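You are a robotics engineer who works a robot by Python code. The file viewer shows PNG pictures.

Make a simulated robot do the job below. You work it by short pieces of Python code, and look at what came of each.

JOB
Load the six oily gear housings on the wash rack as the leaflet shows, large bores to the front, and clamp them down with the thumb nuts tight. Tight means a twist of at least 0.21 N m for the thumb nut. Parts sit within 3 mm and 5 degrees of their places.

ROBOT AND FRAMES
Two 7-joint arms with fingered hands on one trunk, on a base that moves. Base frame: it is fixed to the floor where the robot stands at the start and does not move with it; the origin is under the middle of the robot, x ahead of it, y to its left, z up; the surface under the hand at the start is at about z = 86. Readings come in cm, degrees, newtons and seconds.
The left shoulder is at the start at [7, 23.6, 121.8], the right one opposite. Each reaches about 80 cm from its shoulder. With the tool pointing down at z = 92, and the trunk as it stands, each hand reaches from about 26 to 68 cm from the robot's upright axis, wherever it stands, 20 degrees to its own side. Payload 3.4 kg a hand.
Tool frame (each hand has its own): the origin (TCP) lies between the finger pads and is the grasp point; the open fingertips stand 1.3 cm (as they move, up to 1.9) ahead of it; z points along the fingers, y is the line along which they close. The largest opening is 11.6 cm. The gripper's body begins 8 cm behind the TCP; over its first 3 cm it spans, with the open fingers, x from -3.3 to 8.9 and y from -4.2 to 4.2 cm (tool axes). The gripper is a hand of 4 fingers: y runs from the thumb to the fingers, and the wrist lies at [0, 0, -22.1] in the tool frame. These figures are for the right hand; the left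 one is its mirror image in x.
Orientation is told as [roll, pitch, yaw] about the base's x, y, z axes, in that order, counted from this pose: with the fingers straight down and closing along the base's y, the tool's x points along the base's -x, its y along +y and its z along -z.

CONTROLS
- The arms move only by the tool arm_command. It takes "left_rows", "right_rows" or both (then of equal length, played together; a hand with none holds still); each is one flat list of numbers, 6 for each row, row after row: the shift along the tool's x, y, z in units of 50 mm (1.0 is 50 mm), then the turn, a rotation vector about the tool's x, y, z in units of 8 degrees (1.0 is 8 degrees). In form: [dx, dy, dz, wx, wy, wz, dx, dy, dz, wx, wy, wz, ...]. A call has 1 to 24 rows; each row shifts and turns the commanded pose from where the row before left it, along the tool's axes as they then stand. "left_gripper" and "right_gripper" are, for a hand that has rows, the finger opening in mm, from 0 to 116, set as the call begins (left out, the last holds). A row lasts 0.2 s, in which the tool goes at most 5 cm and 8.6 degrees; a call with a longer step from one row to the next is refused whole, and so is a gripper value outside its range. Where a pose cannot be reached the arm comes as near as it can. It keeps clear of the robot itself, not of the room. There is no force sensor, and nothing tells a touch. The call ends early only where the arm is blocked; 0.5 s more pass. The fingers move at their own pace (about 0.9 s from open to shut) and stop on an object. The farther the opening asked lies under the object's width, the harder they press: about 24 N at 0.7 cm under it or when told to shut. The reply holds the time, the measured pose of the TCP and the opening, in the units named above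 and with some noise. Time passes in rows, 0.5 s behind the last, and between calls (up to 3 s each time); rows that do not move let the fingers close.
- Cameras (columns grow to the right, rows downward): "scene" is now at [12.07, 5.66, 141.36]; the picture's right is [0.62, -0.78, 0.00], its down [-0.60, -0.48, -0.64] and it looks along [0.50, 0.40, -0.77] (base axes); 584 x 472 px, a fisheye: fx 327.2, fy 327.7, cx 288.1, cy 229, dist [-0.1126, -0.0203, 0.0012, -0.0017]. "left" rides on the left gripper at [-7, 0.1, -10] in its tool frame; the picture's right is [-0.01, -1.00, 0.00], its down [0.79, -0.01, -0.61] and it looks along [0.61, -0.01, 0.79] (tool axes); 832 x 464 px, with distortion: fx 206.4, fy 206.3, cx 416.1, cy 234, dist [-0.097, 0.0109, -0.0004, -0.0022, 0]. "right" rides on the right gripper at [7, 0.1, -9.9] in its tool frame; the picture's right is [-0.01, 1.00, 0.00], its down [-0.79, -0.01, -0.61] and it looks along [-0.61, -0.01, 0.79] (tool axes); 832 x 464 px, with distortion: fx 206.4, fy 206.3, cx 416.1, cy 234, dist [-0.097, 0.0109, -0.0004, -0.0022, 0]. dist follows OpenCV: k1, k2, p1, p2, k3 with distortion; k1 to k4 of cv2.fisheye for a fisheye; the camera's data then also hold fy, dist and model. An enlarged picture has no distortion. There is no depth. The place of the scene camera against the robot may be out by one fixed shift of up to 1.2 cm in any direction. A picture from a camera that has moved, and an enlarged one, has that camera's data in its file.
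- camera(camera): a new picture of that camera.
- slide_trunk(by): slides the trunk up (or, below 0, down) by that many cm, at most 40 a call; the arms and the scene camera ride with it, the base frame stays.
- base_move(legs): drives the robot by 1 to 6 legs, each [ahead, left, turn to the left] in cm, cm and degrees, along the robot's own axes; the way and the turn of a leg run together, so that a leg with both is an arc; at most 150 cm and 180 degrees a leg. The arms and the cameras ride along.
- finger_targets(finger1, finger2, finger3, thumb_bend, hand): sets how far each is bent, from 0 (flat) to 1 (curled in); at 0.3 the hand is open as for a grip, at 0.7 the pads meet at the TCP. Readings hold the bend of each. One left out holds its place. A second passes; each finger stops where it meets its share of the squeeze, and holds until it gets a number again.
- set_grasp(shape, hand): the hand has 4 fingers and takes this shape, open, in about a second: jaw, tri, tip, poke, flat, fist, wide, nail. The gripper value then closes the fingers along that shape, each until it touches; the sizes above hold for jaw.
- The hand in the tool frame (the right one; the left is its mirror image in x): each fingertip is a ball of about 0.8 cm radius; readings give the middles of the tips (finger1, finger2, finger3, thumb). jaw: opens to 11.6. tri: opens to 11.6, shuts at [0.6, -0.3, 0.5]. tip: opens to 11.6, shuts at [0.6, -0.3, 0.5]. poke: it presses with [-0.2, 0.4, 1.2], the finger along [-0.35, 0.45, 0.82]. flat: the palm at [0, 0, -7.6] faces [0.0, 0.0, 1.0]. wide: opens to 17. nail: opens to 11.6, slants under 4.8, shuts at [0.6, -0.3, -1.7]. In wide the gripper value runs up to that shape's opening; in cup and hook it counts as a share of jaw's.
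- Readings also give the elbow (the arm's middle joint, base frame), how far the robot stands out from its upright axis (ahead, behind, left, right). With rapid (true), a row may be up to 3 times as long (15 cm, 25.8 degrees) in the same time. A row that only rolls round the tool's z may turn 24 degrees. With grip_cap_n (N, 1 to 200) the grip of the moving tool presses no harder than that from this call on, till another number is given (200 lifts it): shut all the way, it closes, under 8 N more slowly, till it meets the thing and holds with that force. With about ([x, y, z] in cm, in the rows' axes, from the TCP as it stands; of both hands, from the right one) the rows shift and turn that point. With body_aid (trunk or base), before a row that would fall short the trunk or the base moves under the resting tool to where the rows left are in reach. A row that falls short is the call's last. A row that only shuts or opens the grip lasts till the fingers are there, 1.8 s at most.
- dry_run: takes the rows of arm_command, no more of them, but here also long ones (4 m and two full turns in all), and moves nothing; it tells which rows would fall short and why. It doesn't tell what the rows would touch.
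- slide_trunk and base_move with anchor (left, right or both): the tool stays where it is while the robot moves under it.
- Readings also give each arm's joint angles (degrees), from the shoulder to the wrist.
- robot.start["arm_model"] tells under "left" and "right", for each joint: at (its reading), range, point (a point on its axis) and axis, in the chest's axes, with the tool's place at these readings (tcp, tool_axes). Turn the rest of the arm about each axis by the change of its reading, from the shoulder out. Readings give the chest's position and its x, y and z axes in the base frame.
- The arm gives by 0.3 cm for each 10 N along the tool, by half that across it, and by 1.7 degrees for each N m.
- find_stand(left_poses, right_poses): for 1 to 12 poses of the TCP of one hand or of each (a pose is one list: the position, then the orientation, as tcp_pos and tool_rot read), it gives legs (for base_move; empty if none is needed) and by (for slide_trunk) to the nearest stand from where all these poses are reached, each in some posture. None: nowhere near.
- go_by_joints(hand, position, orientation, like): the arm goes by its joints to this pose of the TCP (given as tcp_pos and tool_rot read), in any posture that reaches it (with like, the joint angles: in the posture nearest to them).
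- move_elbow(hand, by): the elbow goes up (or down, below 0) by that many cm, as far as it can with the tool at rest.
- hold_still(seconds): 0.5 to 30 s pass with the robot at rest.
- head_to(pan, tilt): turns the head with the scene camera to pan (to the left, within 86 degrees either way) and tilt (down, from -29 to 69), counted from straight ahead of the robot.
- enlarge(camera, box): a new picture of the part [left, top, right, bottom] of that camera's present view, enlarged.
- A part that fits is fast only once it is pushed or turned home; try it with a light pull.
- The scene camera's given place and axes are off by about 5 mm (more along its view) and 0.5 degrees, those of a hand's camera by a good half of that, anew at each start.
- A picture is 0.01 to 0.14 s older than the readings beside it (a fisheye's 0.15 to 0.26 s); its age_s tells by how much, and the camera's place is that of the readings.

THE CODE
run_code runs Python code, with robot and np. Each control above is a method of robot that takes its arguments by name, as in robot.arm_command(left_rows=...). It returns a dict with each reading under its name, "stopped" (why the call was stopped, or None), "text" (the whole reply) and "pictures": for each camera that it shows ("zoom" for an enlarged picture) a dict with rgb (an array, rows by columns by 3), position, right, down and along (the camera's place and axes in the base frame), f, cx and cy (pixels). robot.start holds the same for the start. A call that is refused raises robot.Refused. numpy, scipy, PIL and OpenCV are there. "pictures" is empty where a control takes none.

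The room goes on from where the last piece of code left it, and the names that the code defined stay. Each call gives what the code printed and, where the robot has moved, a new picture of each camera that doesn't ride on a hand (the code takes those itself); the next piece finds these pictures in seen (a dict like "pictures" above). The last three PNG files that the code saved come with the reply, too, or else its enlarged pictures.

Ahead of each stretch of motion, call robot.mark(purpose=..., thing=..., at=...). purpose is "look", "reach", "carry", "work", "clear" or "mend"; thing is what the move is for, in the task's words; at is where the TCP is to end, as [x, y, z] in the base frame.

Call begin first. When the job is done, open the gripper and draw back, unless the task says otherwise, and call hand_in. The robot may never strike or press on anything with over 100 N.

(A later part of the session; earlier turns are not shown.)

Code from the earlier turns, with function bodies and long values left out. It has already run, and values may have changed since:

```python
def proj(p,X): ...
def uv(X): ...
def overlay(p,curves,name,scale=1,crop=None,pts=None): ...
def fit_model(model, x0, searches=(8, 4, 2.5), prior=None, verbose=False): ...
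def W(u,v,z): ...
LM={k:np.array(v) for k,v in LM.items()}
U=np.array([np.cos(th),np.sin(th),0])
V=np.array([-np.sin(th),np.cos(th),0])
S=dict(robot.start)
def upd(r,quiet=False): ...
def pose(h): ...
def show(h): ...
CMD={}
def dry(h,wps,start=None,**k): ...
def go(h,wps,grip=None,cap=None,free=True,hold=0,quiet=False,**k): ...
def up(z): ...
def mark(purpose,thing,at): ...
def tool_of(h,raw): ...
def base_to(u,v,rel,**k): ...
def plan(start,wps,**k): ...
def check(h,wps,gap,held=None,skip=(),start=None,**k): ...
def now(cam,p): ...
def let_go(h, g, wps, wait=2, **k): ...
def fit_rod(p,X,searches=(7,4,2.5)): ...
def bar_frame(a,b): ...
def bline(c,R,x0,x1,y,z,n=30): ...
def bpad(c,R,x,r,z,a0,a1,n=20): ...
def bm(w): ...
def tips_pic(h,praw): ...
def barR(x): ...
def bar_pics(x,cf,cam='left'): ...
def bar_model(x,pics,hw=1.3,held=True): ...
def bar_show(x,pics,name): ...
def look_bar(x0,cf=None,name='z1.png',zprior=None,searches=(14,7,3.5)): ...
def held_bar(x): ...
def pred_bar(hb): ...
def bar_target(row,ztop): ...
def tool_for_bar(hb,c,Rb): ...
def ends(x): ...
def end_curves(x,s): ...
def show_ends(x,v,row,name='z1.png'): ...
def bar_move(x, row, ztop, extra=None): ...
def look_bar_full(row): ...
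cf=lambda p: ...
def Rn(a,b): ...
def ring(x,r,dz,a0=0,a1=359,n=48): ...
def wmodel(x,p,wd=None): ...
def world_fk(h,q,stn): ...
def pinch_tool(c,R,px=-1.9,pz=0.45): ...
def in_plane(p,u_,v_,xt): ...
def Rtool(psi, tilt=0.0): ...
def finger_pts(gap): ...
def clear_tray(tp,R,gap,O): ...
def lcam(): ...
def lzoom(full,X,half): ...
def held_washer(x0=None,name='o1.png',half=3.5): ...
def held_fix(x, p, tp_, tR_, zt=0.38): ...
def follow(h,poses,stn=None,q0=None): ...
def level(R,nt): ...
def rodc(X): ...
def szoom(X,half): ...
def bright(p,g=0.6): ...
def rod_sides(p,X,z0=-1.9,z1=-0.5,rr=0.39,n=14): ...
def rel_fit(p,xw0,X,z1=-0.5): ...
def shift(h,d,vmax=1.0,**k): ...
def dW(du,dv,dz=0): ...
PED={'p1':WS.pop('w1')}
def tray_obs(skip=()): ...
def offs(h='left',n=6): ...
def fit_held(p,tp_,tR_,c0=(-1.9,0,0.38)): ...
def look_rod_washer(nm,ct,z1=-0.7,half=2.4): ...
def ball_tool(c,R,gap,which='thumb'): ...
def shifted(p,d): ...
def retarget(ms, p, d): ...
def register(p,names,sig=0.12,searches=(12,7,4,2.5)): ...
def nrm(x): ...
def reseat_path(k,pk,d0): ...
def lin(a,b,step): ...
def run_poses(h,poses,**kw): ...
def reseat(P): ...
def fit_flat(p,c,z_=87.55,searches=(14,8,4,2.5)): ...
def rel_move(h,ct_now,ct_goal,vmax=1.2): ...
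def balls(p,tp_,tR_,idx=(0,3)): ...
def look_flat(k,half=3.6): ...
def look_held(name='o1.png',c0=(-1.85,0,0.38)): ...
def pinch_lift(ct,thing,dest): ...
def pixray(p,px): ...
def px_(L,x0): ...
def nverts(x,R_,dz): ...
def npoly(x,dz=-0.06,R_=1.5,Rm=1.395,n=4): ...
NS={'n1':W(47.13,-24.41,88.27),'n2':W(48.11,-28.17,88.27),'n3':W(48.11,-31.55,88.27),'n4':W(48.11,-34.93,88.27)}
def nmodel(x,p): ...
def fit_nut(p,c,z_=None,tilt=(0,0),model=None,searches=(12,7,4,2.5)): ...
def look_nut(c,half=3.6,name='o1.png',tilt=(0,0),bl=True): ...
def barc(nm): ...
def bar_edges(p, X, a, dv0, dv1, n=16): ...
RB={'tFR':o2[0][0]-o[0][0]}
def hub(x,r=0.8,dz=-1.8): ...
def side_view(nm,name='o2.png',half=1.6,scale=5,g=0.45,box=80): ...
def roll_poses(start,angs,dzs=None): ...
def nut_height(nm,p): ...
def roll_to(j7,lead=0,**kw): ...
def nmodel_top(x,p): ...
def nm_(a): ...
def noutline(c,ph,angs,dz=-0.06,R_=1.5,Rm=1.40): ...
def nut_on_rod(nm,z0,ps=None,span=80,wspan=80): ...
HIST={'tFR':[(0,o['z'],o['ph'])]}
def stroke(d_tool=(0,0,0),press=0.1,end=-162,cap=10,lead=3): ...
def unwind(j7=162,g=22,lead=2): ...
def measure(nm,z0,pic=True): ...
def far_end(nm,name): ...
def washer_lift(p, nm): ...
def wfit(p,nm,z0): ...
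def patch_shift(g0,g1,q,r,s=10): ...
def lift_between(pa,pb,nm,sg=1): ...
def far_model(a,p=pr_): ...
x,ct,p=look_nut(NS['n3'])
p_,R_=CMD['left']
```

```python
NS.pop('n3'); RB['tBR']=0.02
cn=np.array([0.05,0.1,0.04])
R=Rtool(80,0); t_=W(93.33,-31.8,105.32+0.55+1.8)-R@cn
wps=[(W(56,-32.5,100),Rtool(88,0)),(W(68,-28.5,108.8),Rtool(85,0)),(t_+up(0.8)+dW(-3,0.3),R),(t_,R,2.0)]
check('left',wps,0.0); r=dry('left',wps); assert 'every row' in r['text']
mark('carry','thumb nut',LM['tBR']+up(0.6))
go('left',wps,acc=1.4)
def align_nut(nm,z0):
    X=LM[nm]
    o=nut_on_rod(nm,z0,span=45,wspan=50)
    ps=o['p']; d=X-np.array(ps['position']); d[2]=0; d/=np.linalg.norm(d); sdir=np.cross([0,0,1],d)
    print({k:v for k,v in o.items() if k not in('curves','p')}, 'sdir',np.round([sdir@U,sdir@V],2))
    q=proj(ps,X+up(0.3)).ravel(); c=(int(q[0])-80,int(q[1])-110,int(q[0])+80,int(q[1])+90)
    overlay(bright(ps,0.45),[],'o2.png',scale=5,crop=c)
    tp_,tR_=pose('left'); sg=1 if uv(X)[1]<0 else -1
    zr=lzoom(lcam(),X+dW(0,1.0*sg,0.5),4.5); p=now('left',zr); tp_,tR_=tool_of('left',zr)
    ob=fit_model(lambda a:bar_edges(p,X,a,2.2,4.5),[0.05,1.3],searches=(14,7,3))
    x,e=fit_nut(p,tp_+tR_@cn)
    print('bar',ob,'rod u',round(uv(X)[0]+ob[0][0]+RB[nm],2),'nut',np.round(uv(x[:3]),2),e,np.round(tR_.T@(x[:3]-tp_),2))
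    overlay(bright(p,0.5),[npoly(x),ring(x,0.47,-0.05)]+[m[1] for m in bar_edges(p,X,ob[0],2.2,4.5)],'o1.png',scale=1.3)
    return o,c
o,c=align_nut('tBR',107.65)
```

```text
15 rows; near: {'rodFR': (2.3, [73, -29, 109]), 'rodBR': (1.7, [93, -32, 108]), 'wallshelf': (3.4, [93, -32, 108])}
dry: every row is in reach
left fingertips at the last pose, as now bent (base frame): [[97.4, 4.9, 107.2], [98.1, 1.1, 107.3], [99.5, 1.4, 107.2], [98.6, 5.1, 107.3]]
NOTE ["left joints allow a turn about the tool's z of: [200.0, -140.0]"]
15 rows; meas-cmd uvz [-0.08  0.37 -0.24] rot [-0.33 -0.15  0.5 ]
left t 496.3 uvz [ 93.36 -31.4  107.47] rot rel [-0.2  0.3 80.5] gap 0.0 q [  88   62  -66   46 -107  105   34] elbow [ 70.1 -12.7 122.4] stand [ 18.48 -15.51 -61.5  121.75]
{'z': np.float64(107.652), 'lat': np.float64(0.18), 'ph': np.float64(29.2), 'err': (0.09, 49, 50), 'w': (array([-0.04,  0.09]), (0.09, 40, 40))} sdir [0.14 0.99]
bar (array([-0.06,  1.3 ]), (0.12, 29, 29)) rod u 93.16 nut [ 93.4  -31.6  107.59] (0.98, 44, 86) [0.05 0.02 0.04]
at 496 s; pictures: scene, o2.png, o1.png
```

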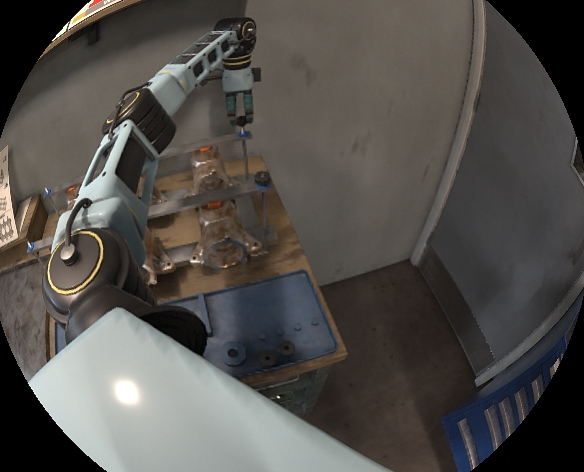

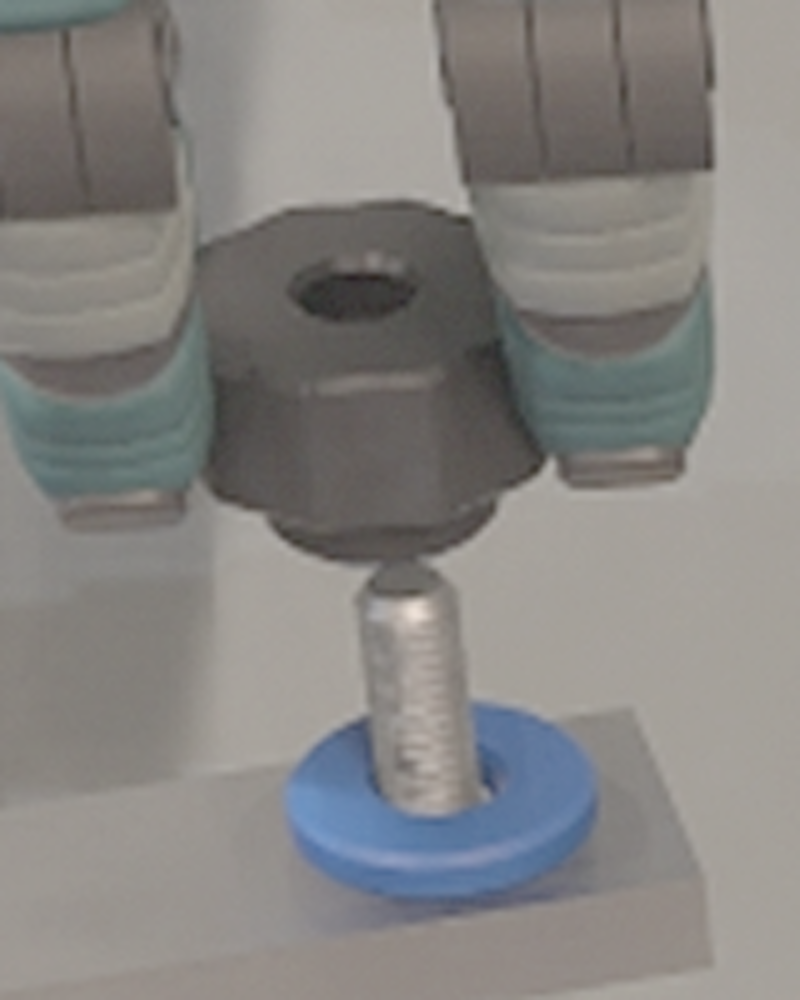

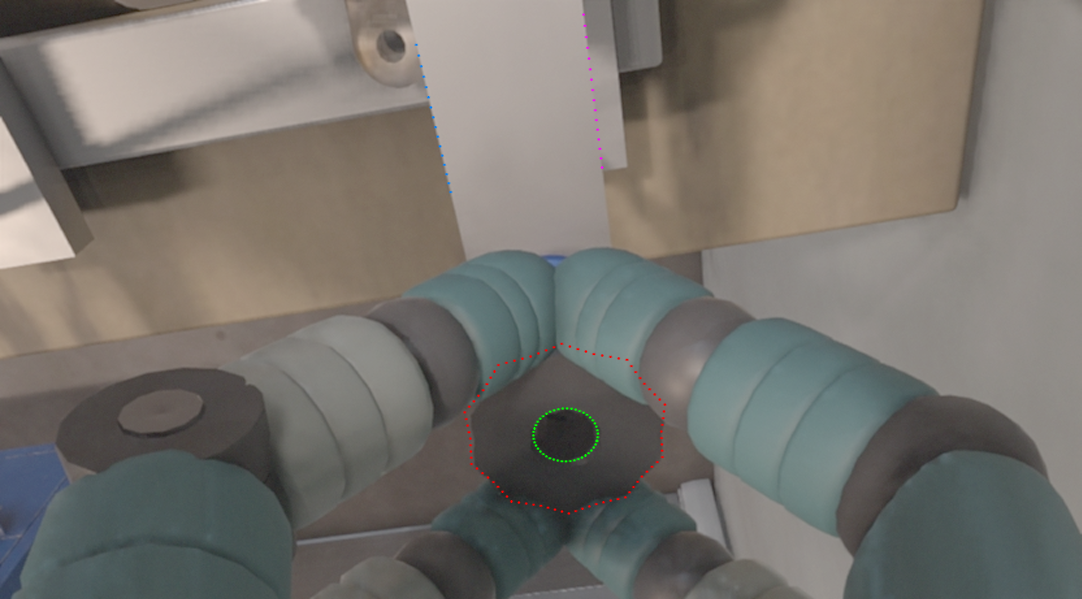

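```python
shift('left',dW(-0.23,-0.12,-0.35),0.25)
o,c=align_nut('tBR',107.3)
```

```text
NOTE ["left joints allow a turn about the tool's z of: [200.0, -140.0]"]
2 rows; meas-cmd uvz [-0.    0.35 -0.02] rot [-0.35 -0.24  0.5 ]
left t 497.1 uvz [ 93.2  -31.54 107.34] rot rel [-0.3  0.3 80.5] gap 0.0 q [  87   62  -65   48 -106  105   35] elbow [ 70.2 -12.7 122.5] stand [ 18.48 -15.51 -61.5  121.75]
{'z': np.float64(107.39), 'lat': np.float64(0.11), 'ph': np.float64(29.1), 'err': (0.13, 49, 50), 'w': (array([-0.05,  0.09]), (0.06, 40, 40))} sdir [0.14 0.99]
bar (array([0.03, 1.47]), (0.11, 31, 31)) rod u 93.25 nut [ 93.15 -31.58 107.29] (0.8, 49, 82) [0.07 0.06 0.04]
at 497 s; pictures: scene, o2.png, o1.png
```

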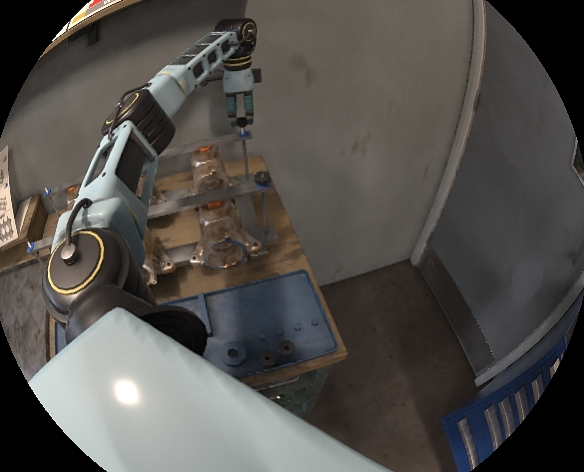

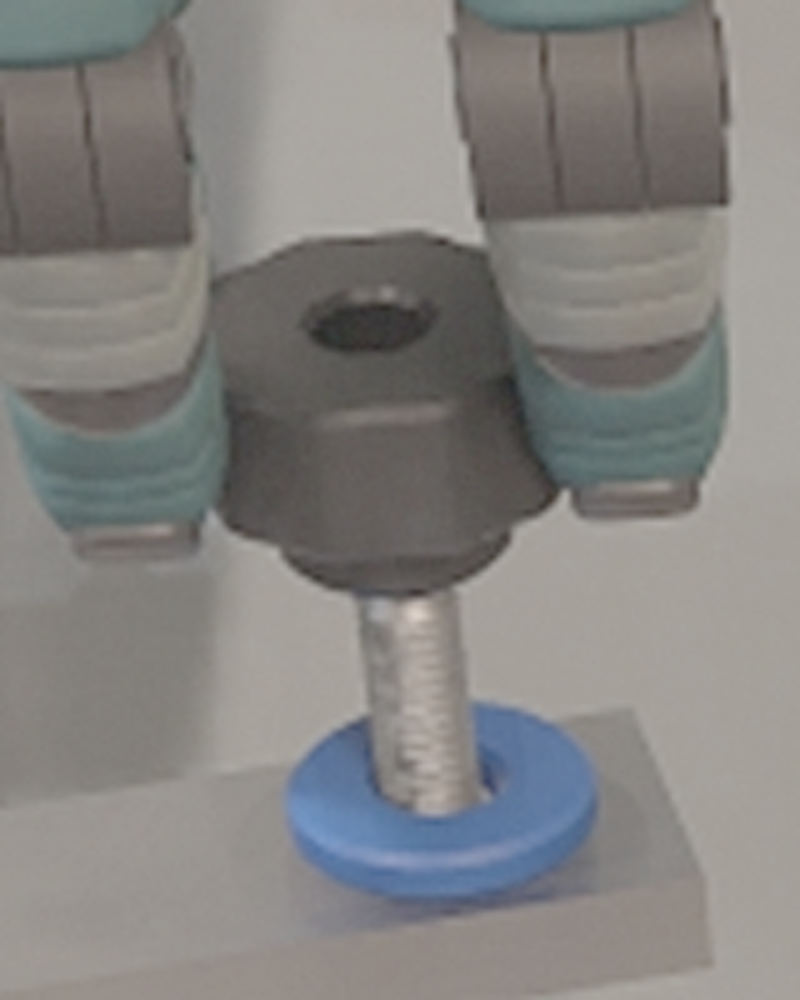

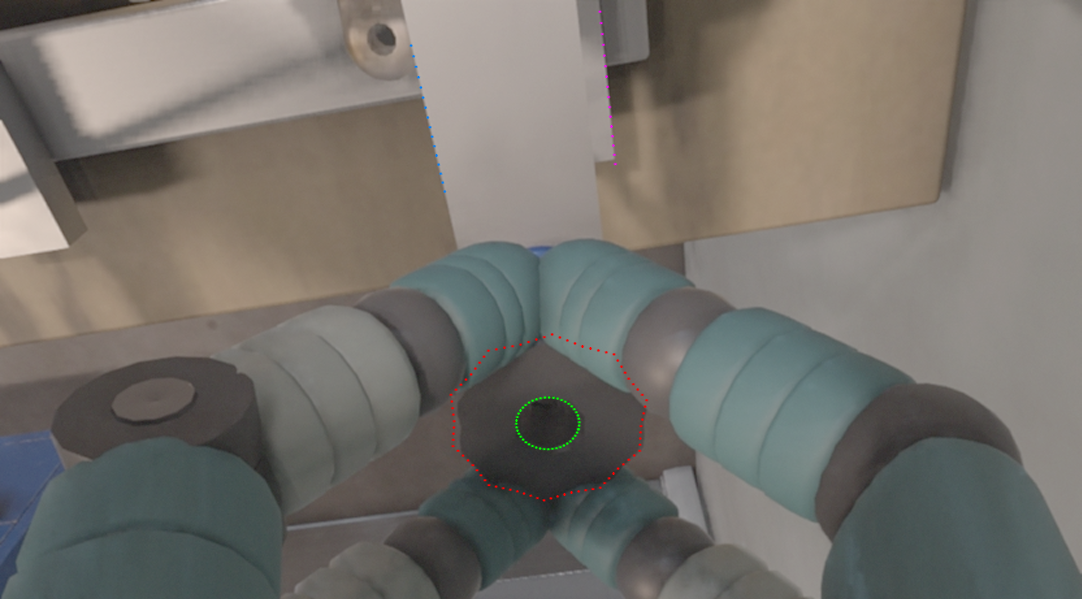

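```python
pBL0=far_end('tBL','o3.png')
p_,R_=CMD['left']; a=p_+dW(-0.05,-0.05,-0.1); b=a+up(-1.35)
ps=[(q,R_) for q in [a]+lin(a,b,0.28)]
run_poses('left',ps); 
o=nut_on_rod('tBR',105.95,span=45,wspan=50); print({k:v for k,v in o.items() if k not in('curves','p')}); show('left')
q=proj(o['p'],LM['tBR']).ravel(); overlay(bright(o['p'],0.45),o['curves'],'o2.png',scale=5,crop=(int(q[0])-80,int(q[1])-90,int(q[0])+80,int(q[1])+90))
```

```text
{'z': np.float64(105.921), 'lat': np.float64(0.1), 'ph': np.float64(28.6), 'err': (0.12, 48, 48), 'w': (array([-0.04,  0.09]), (0.05, 40, 40))}
left t 499.0 uvz [ 93.15 -31.45 105.83] rot rel [-0.2  0.3 80.5] gap 0.0 q [  85   62  -65   48 -105  103   35] elbow [ 70.1 -12.2 122. ] stand [ 18.48 -15.5  -61.5  121.77]
at 499 s; pictures: scene, o3.png, o2.png
```

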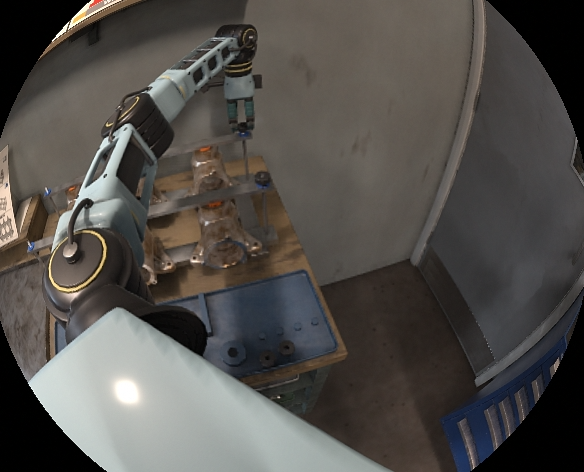

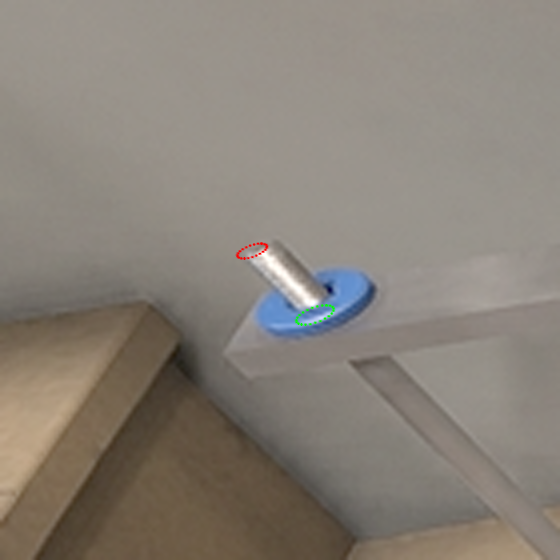

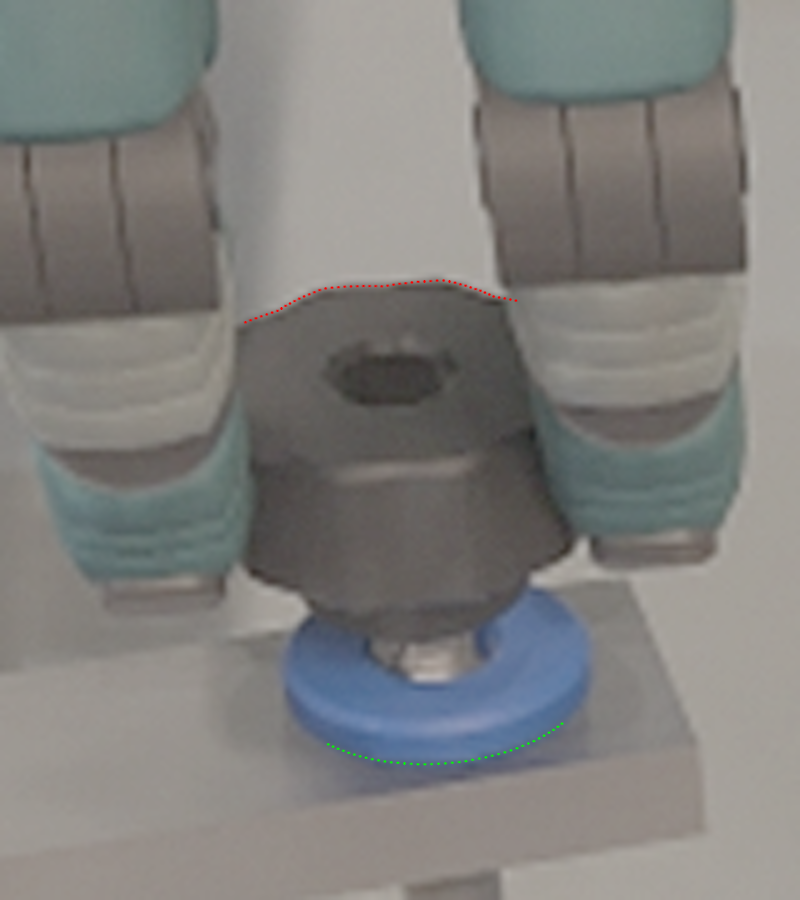

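```python
HIST['tBR']=[(0,o['z'],o['ph'])]
mark('work','thumb nut',LM['tBR']+up(0.1))
angs=roll_to(-162); angs=[7,angs[0]]+[(sum(angs[1:-1])-7)/(len(angs)-2)]*(len(angs)-2)+[angs[-1]]
run_poses('left',roll_poses(CMD['left'],angs,[-0.12]+[0]*(len(angs)-1)))
a=sum(angs)
unwind()
o,ct=measure('tBR',105.85); HIST['tBR'].append((a,o['z'],o['ph'])); show('left')
```

```text
t 506.6 nut z 105.869 ph 12.7 lat 0.1 (0.2, 38, 41) | hand ph 12.4 in tool [-0.01 -0.04 -0.24] (0.59, 73, 107) tcp z 105.79 j7 160.9
left t 506.6 uvz [ 93.25 -31.55 105.64] rot rel [   0.3    0.2 -153.7] gap 2.21 q [  81   62  -59   49 -109  104  161] elbow [ 70.3 -12.6 121.4] stand [ 18.48 -15.51 -61.5  121.95]
at 507 s; pictures: scene, o2.png, o1.png
```

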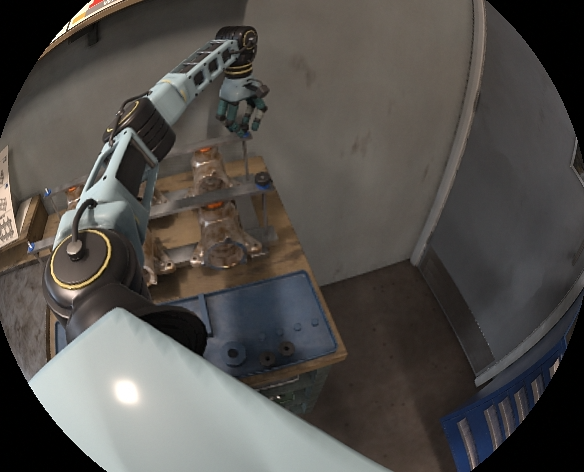

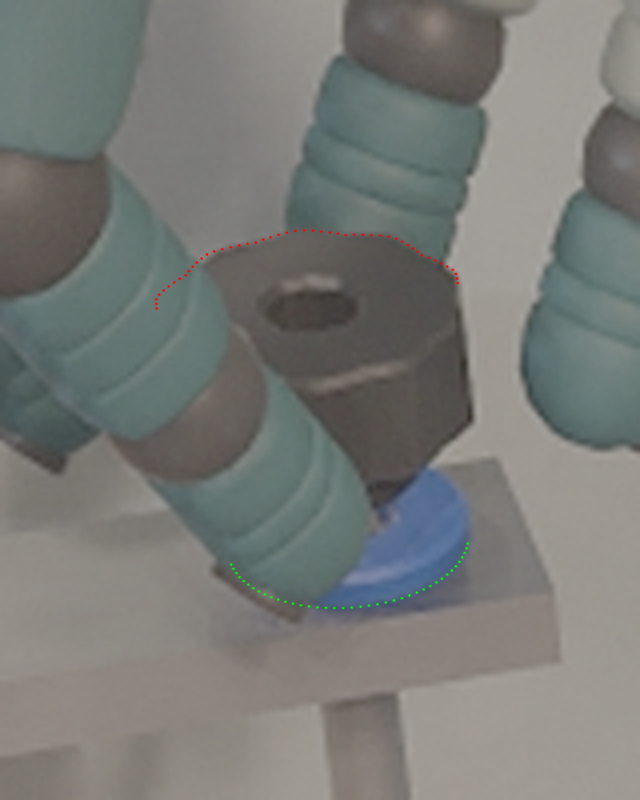

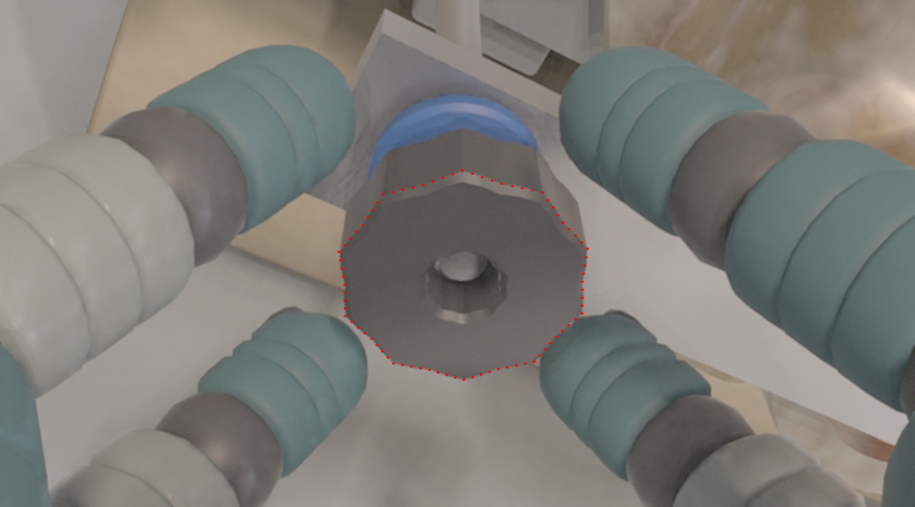

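```python
for i in range(3):
    a=stroke((0,0,0),press=0.03 if i==0 else 0.11)
    unwind()
    o,ct=measure('tBR',o['z']-0.11); HIST['tBR'].append((a,o['z'],o['ph']))
    if HIST['tBR'][-2][1]-o['z']<0.06: break
show('left')
pBL1=far_end('tBL','o3.png'); print(lift_between(pBL0,pBL1,'tBL'))
```

```text
t 516.6 nut z 105.75 ph 24.3 lat 0.12 (0.15, 38, 38) | hand ph 24.2 in tool [ 0.13 -0.07 -0.01] (0.97, 48, 94) tcp z 105.76 j7 161.8
t 526.6 nut z 105.72 ph 26.3 lat -0.02 (0.15, 38, 38) | hand ph 26.4 in tool [ 0.07 -0.03 -0.19] (0.79, 68, 102) tcp z 105.65 j7 161.5
left t 526.6 uvz [ 93.11 -31.56 105.51] rot rel [   0.3   -0.3 -153.1] gap 2.07 q [  80   62  -58   49 -109  104  162] elbow [ 69.9 -12.6 120.8] stand [ 18.48 -15.51 -61.5  121.9 ]
(np.float64(-0.02), array([-1.9,  0.3]), array([-1.5,  0.2]))
at 527 s; pictures: scene, o2.png, o1.png, o3.png
```

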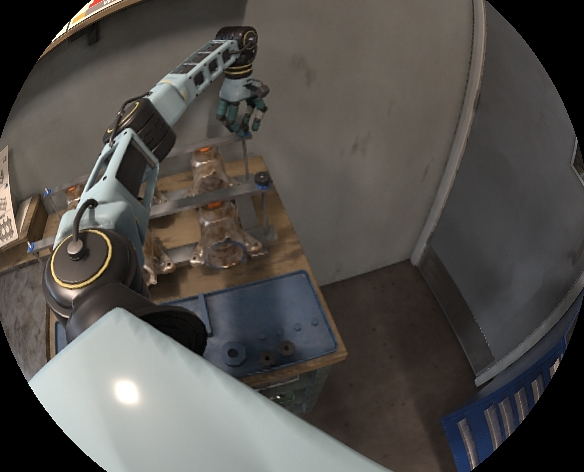

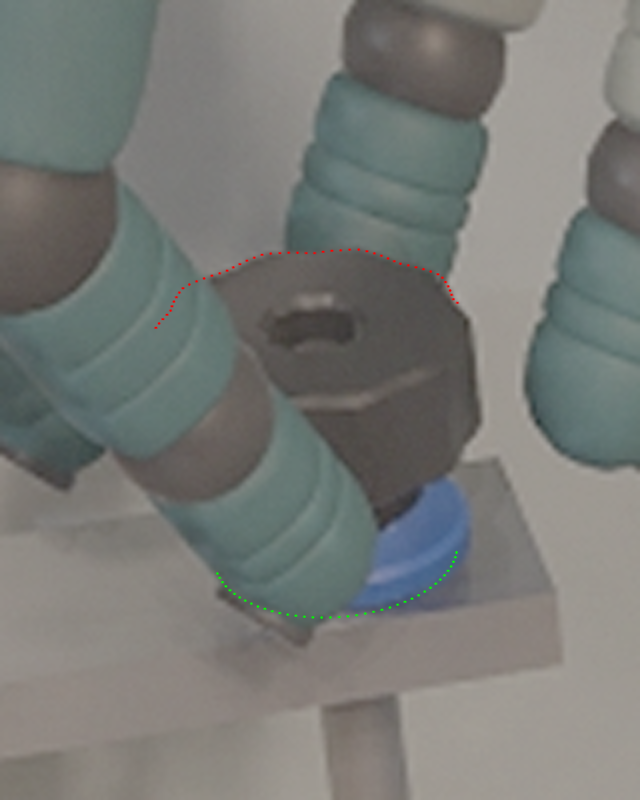

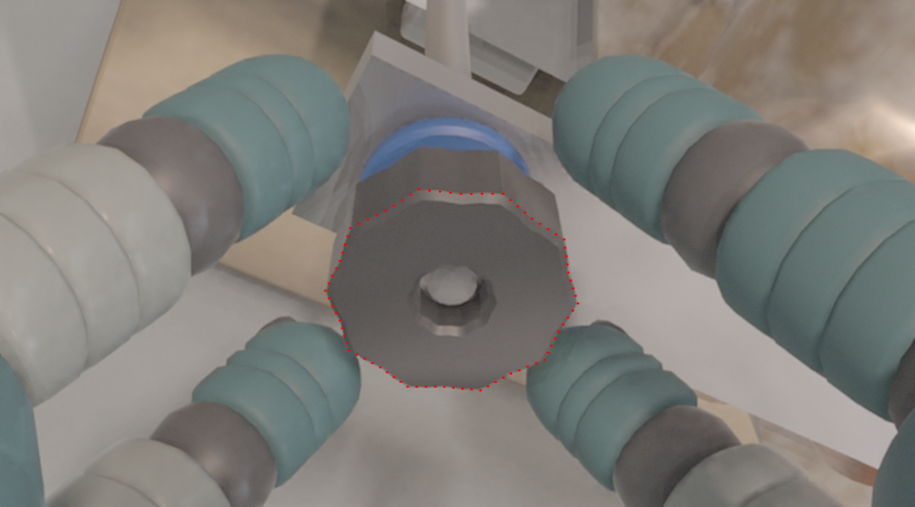

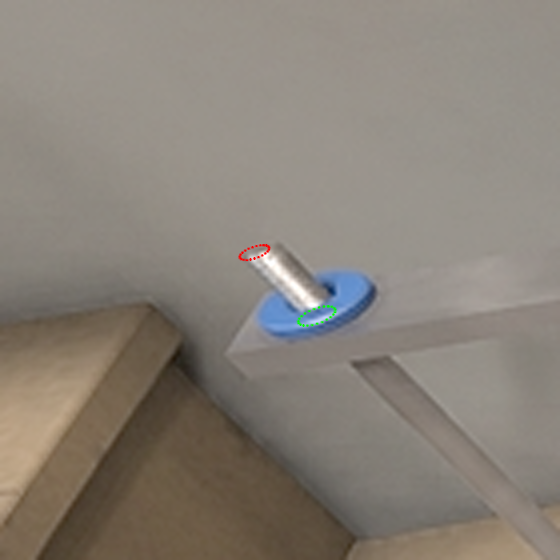

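```python
a=stroke((0,0,0),press=0.08)
unwind(j7=90)
o,ct=measure('tBR',105.53); HIST['tBR'].append((a,o['z'],o['ph'])); print(o['w'])
```

```text
t 536.2 nut z 105.619 ph 27.6 lat 0.15 (0.24, 37, 39) | hand ph 27.1 in tool [ 0.   -0.07 -0.16] (0.87, 65, 111) tcp z 105.57 j7 89.4
(array([-0.16,  0.01]), (0.72, 27, 40))
at 536 s; pictures: scene, o2.png, o1.png
```

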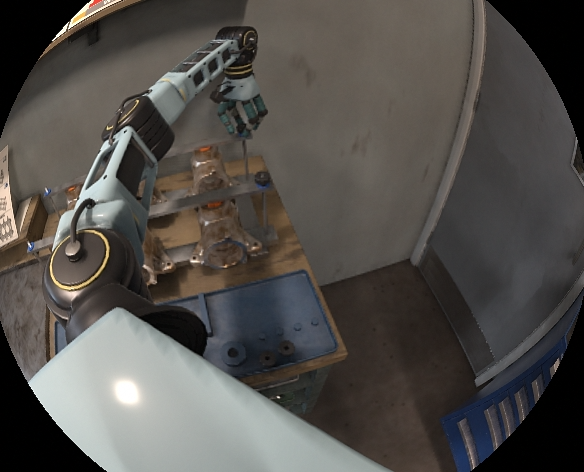

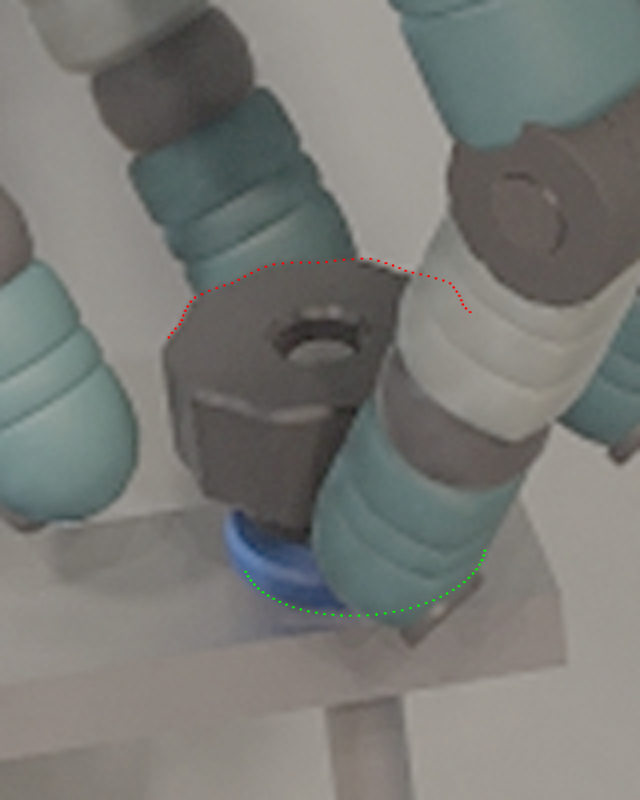

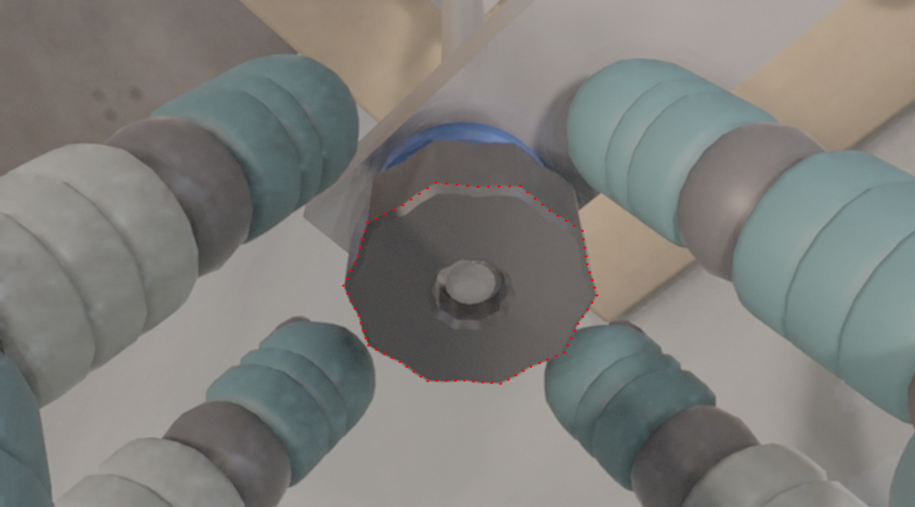

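```python
a=stroke((0,0,0),press=0.05)
pBL1=far_end('tBL','o3.png'); print(a,lift_between(pBL0,pBL1,'tBL')); show('left')
ps_,c=side_view('tBR')
```

```text
251.40000000000015 (np.float64(0.002), array([-0.3,  1.2]), array([-0.2,  1.1]))
left t 540.9 uvz [ 93.22 -31.45 105.14] rot rel [  -0.2   -0.2 -116.7] gap 0.24 q [  86   63  -69   49 -103  102 -161] elbow [ 70.1 -12.4 122.1] stand [ 18.48 -15.51 -61.5  121.82]
at 541 s; pictures: scene, o3.png, o2.png
```

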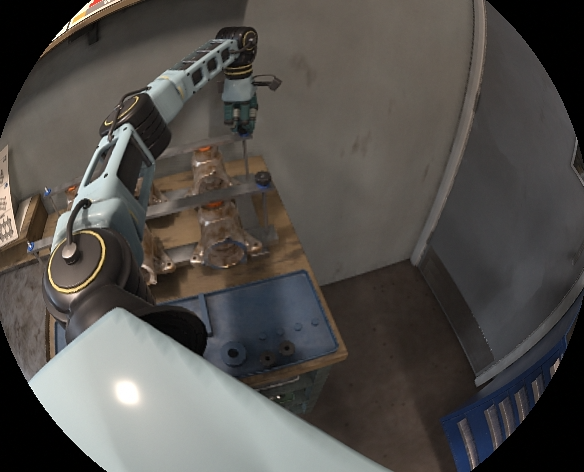

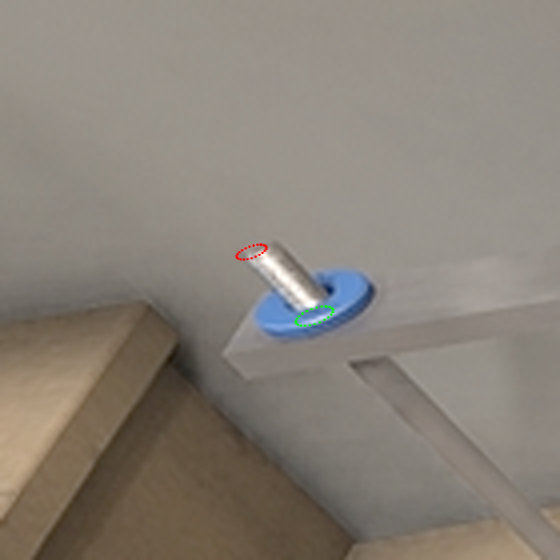

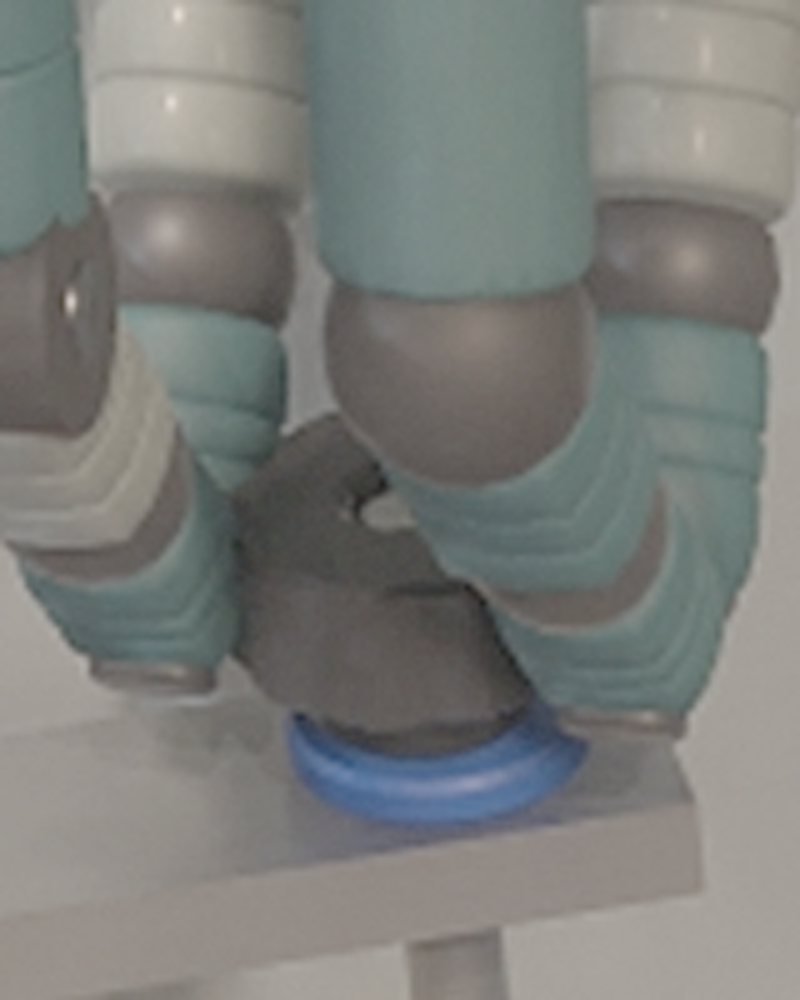

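```python
p0,R0_=CMD['left']
mark('clear','thumb nut',p0+up(2.8))
let_go('left',19,[(p0+up(2.8),R0_)],wait=2)
o=nut_on_rod('tBR',105.45,span=70,wspan=70); print({k:v for k,v in o.items() if k not in('curves','p')}); HIST['tBR'].append((251,o['z'],o['ph']))
q=proj(o['p'],LM['tBR']).ravel(); overlay(bright(o['p'],0.45),o['curves'],'o2.png',scale=5,crop=(int(q[0])-80,int(q[1])-70,int(q[0])+80,int(q[1])+90))
ps_=szoom(W(48.5,-28,88),4.5); overlay(bright(ps_,0.6),[ring(np.r_[NS[k],0,0],0.47,0) for k in NS]+[ring(np.r_[PED[k],0,0],0.68,0) for k in PED],'o1.png',scale=1.5)
wps=[(W(74,-37,108.5),Rtool(-70,0)),(W(54,-52,99),Rtool(-15,0)),(W(48.1,-54.9,93),Rtool(0,0))]
check('left',wps,2.0); r=dry('left',wps)
Q=follow('left',plan(CMD['left'],wps)); print(np.round(Q[::3]))
```

```text
left t 543.0 uvz [ 92.99 -31.54 108.16] rot rel [   0.2   -0.3 -116.7] gap 1.96 q [  90   62  -69   47 -105  105 -162] elbow [ 70.  -12.6 122.9] stand [ 18.48 -15.51 -61.5  121.74]
{'z': np.float64(105.444), 'lat': np.float64(0.05), 'ph': np.float64(27.6), 'err': (0.18, 44, 48), 'w': (array([-0.04,  0.08]), (0.04, 40, 40))}
18 rows; near: {'rodFR': (3.4, [73, -38, 108]), 'rodBR': (2.0, [91, -33, 108]), 'wallshelf': (3.0, [93, -32, 108])}
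dry: every row is in reach
left fingertips at the last pose, as now bent (base frame): [[65.5, -32.3, 92.6], [61.9, -33.6, 92.5], [63.2, -37.0, 92.6], [66.8, -35.6, 92.5]]
[[  90.   61.  -69.   47. -105.  106. -159.    0.]
 [  85.   70.  -67.   75.  -96.  107. -120.    0.]
 [  83.   72.  -66.   95.  -91.  107.  -78.    0.]
 [  80.   62.  -69.  102.  -92.  103.  -40.    0.]
 [  78.   47.  -72.  100.  -97.  100.   -5.    0.]
 [  74.   30.  -77.   92. -104.   95.   24.    0.]]
at 543 s; pictures: scene, o2.png, o1.png
```

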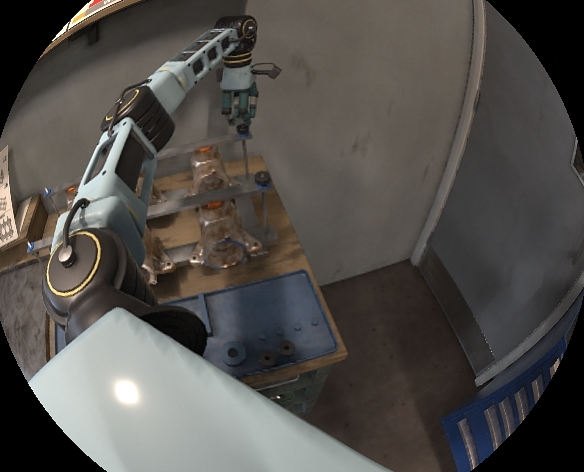

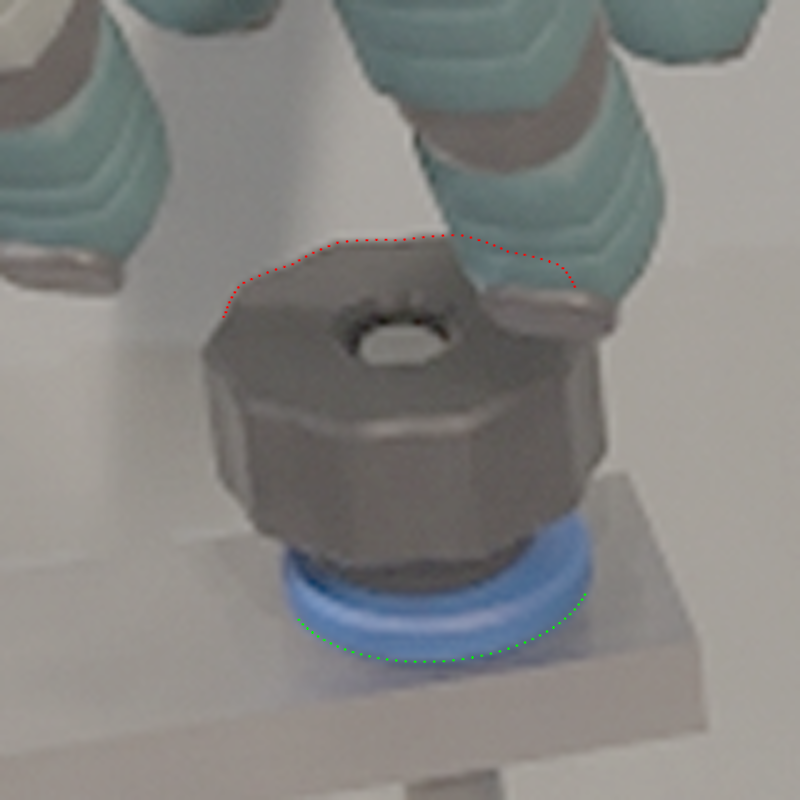

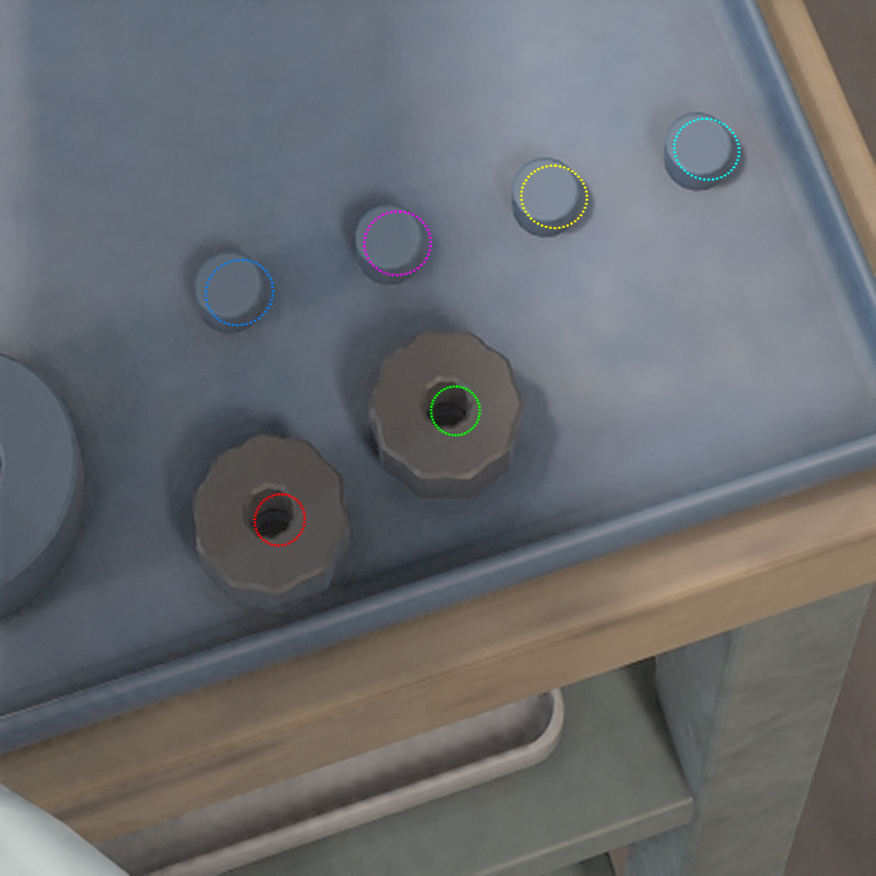

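```python
wps=[(W(74,-38,108.5),Rtool(-70,0)),(W(54,-54,99),Rtool(-15,0)),(W(48.1,-57.9,93.5),Rtool(0,0))]
r=dry('left',wps); assert 'every row' in r['text']
mark('reach','thumb nut',NS['n2']+up(0.08))
go('left',wps)
e=uv(np.array(S['left_elbow'])); print(e); assert e[2]>112
base_to(18.5,14.0,-61.4)
show('left'); print(np.round(uv(CMD['left'][0]),2))
x,ct,p=look_nut(NS['n2'],half=5)
```

```text
dry: every row is in reach
left fingertips at the last pose, as now bent (base frame): [[66.5, -35.1, 93.1], [63.0, -36.4, 93.0], [64.3, -39.8, 93.1], [67.8, -38.4, 93.0]]
NOTE ["left joints allow a turn about the tool's z of: [200.0, -160.0]"]
18 rows; meas-cmd uvz [ 0.05 -0.19  0.07] rot [-0.2 -0.   0.4]
left t 548.2 uvz [ 48.15 -58.09  93.57] rot rel [-0.2  0.   0.4] gap 1.96 q [  75   20  -80   80 -105   92   30] elbow [ 60.9 -29.6 115.5] stand [ 18.48 -15.51 -61.5  121.88]
[ 60.93 -29.59 115.5 ]
leg [-25.91, 14.12, 0.1] -> [ 18.88  13.84 -61.6  121.9 ] []
left t 550.3 uvz [ 48.2  -28.73  93.39] rot rel [-0.1  0.   0.4] gap 1.96 q [  75   20  -80   79 -105   92   30] elbow [ 60.9  -0.5 115.4] stand [ 18.88  13.84 -61.6  121.9 ]
[ 48.42 -28.61  93.5 ]
nut [ 48.04 -28.36  88.27] phase 20.7 (0.59, 66, 94) in tool [0.22 0.54 5.27] [[-1.87, 1.78, 0.39], [1.91, 1.79, 0.45], [1.9, -1.84, 0.43], [-1.93, -1.76, 0.43]]
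at 550 s; pictures: scene, o1.png
```

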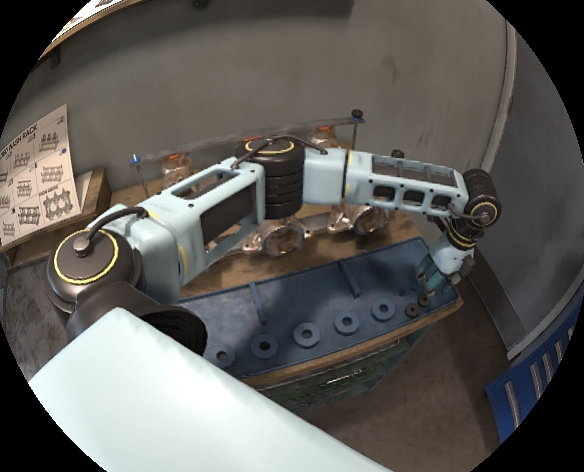

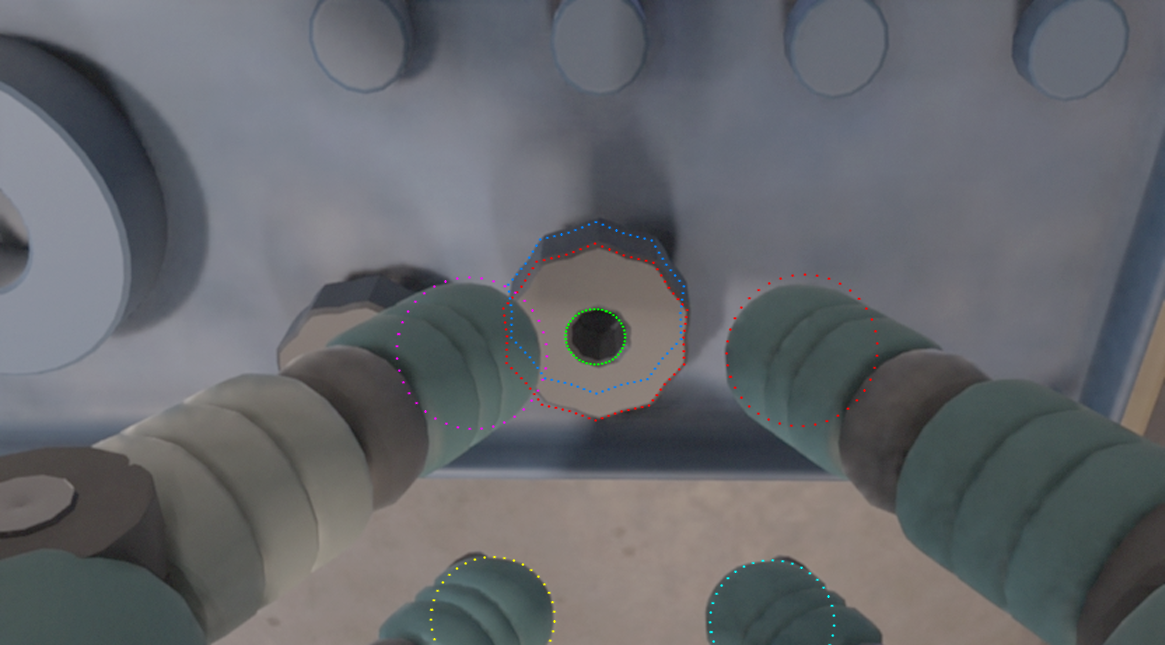

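```python
p_,R_=CMD['left']; cw=p_+R_@ct
R=Rtool(4,0)
go('left',[(cw+dW(0.06,-0.03)+up(0.08+1.8),R,2.0)],grip=16)
x,ct,p=look_nut(NS['n2'],half=4)
```

```text
NOTE ["left joints allow a turn about the tool's z of: [200.0, -140.0]"]
3 rows; meas-cmd uvz [-0.31  0.02 -0.02] rot [-0.41  0.07  0.3 ]
left t 551.5 uvz [ 47.94 -28.07  90.09] rot rel [-0.4  0.1  4.3] gap 1.61 q [  71   20  -81   80 -108   88   34] elbow [ 61.1  -0.  114.1] stand [ 18.88  13.86 -61.6  121.83]
nut [ 48.05 -28.12  88.27] phase 20.7 (0.54, 56, 95) in tool [-0.03 -0.13  1.82] [[-1.98, 1.63, 0.54], [1.89, 1.56, 0.47], [1.92, -1.58, 0.33], [-1.91, -1.6, 0.41]]
at 551 s; pictures: scene, o1.png
```

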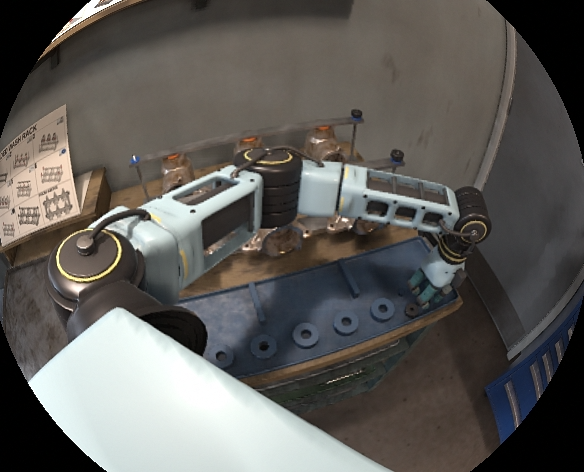

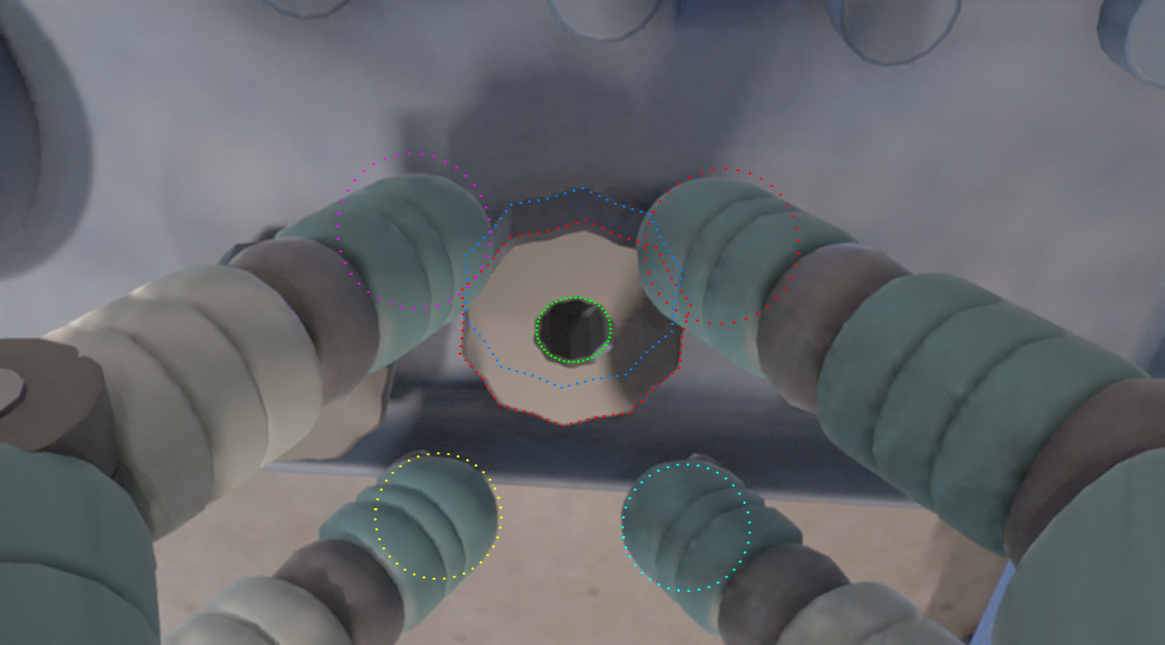

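```python
p_,R_=CMD['left']; d=R_@(ct-np.array([0.05,0.02,0.08]))
a=p_+np.r_[d[:2],-0.4]; b=p_+d
run_poses('left',[(q,R_) for q in [a]+lin(a,b,0.7)])
x,ct,p=look_nut(NS['n2'],name='o2.png')
if np.abs(ct-[0,0,0.08]).max()<0.25:
    p_,R_=CMD['left']
    run_poses('left',[(p_,R_)]*6,left_gripper=0,grip_cap_n=6)
    print(S['time'],S['left_fingertips'],S['left_finger_gap'])
    mark('carry','thumb nut',LM['tFL']+up(0.6))
    shift('left',up(2.4),0.8)
    x,ct2,p=look_nut(pose('left')[0]+pose('left')[1]@np.array([0,0,0.08]),bl=False,half=3.6)
```

```text
nut [ 48.17 -28.15  88.27] phase 21.0 (0.93, 47, 93) in tool [0.05 0.02 0.07] [[-1.98, 1.63, 0.54], [1.89, 1.56, 0.47], [1.92, -1.58, 0.33], [-1.91, -1.6, 0.41]]
554.4 [[-1.91, 0.58, 0.42], [1.92, 0.69, 0.43], [1.83, -0.96, 0.29], [-1.94, -0.67, 0.39]] 0.12
NOTE ["left joints allow a turn about the tool's z of: [200.0, -140.0]"]
4 rows; meas-cmd uvz [-0.31 -0.07 -0.06] rot [-0.41  0.07  0.3 ]
left t 555.7 uvz [ 48.04 -28.31  90.71] rot rel [-0.4  0.1  4.3] gap 0.12 q [  72   20  -81   79 -107   89   34] elbow [ 60.9  -0.2 114.1] stand [ 18.88  13.85 -61.6  121.83]
nut [ 47.97 -28.35  90.63] phase 12.0 (1.03, 41, 83) in tool [ 0.08 -0.    0.13] [[-1.91, 0.58, 0.42], [1.92, 0.69, 0.43], [1.83, -0.96, 0.29], [-1.94, -0.67, 0.39]]
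at 556 s; pictures: scene, o2.png, o1.png
```

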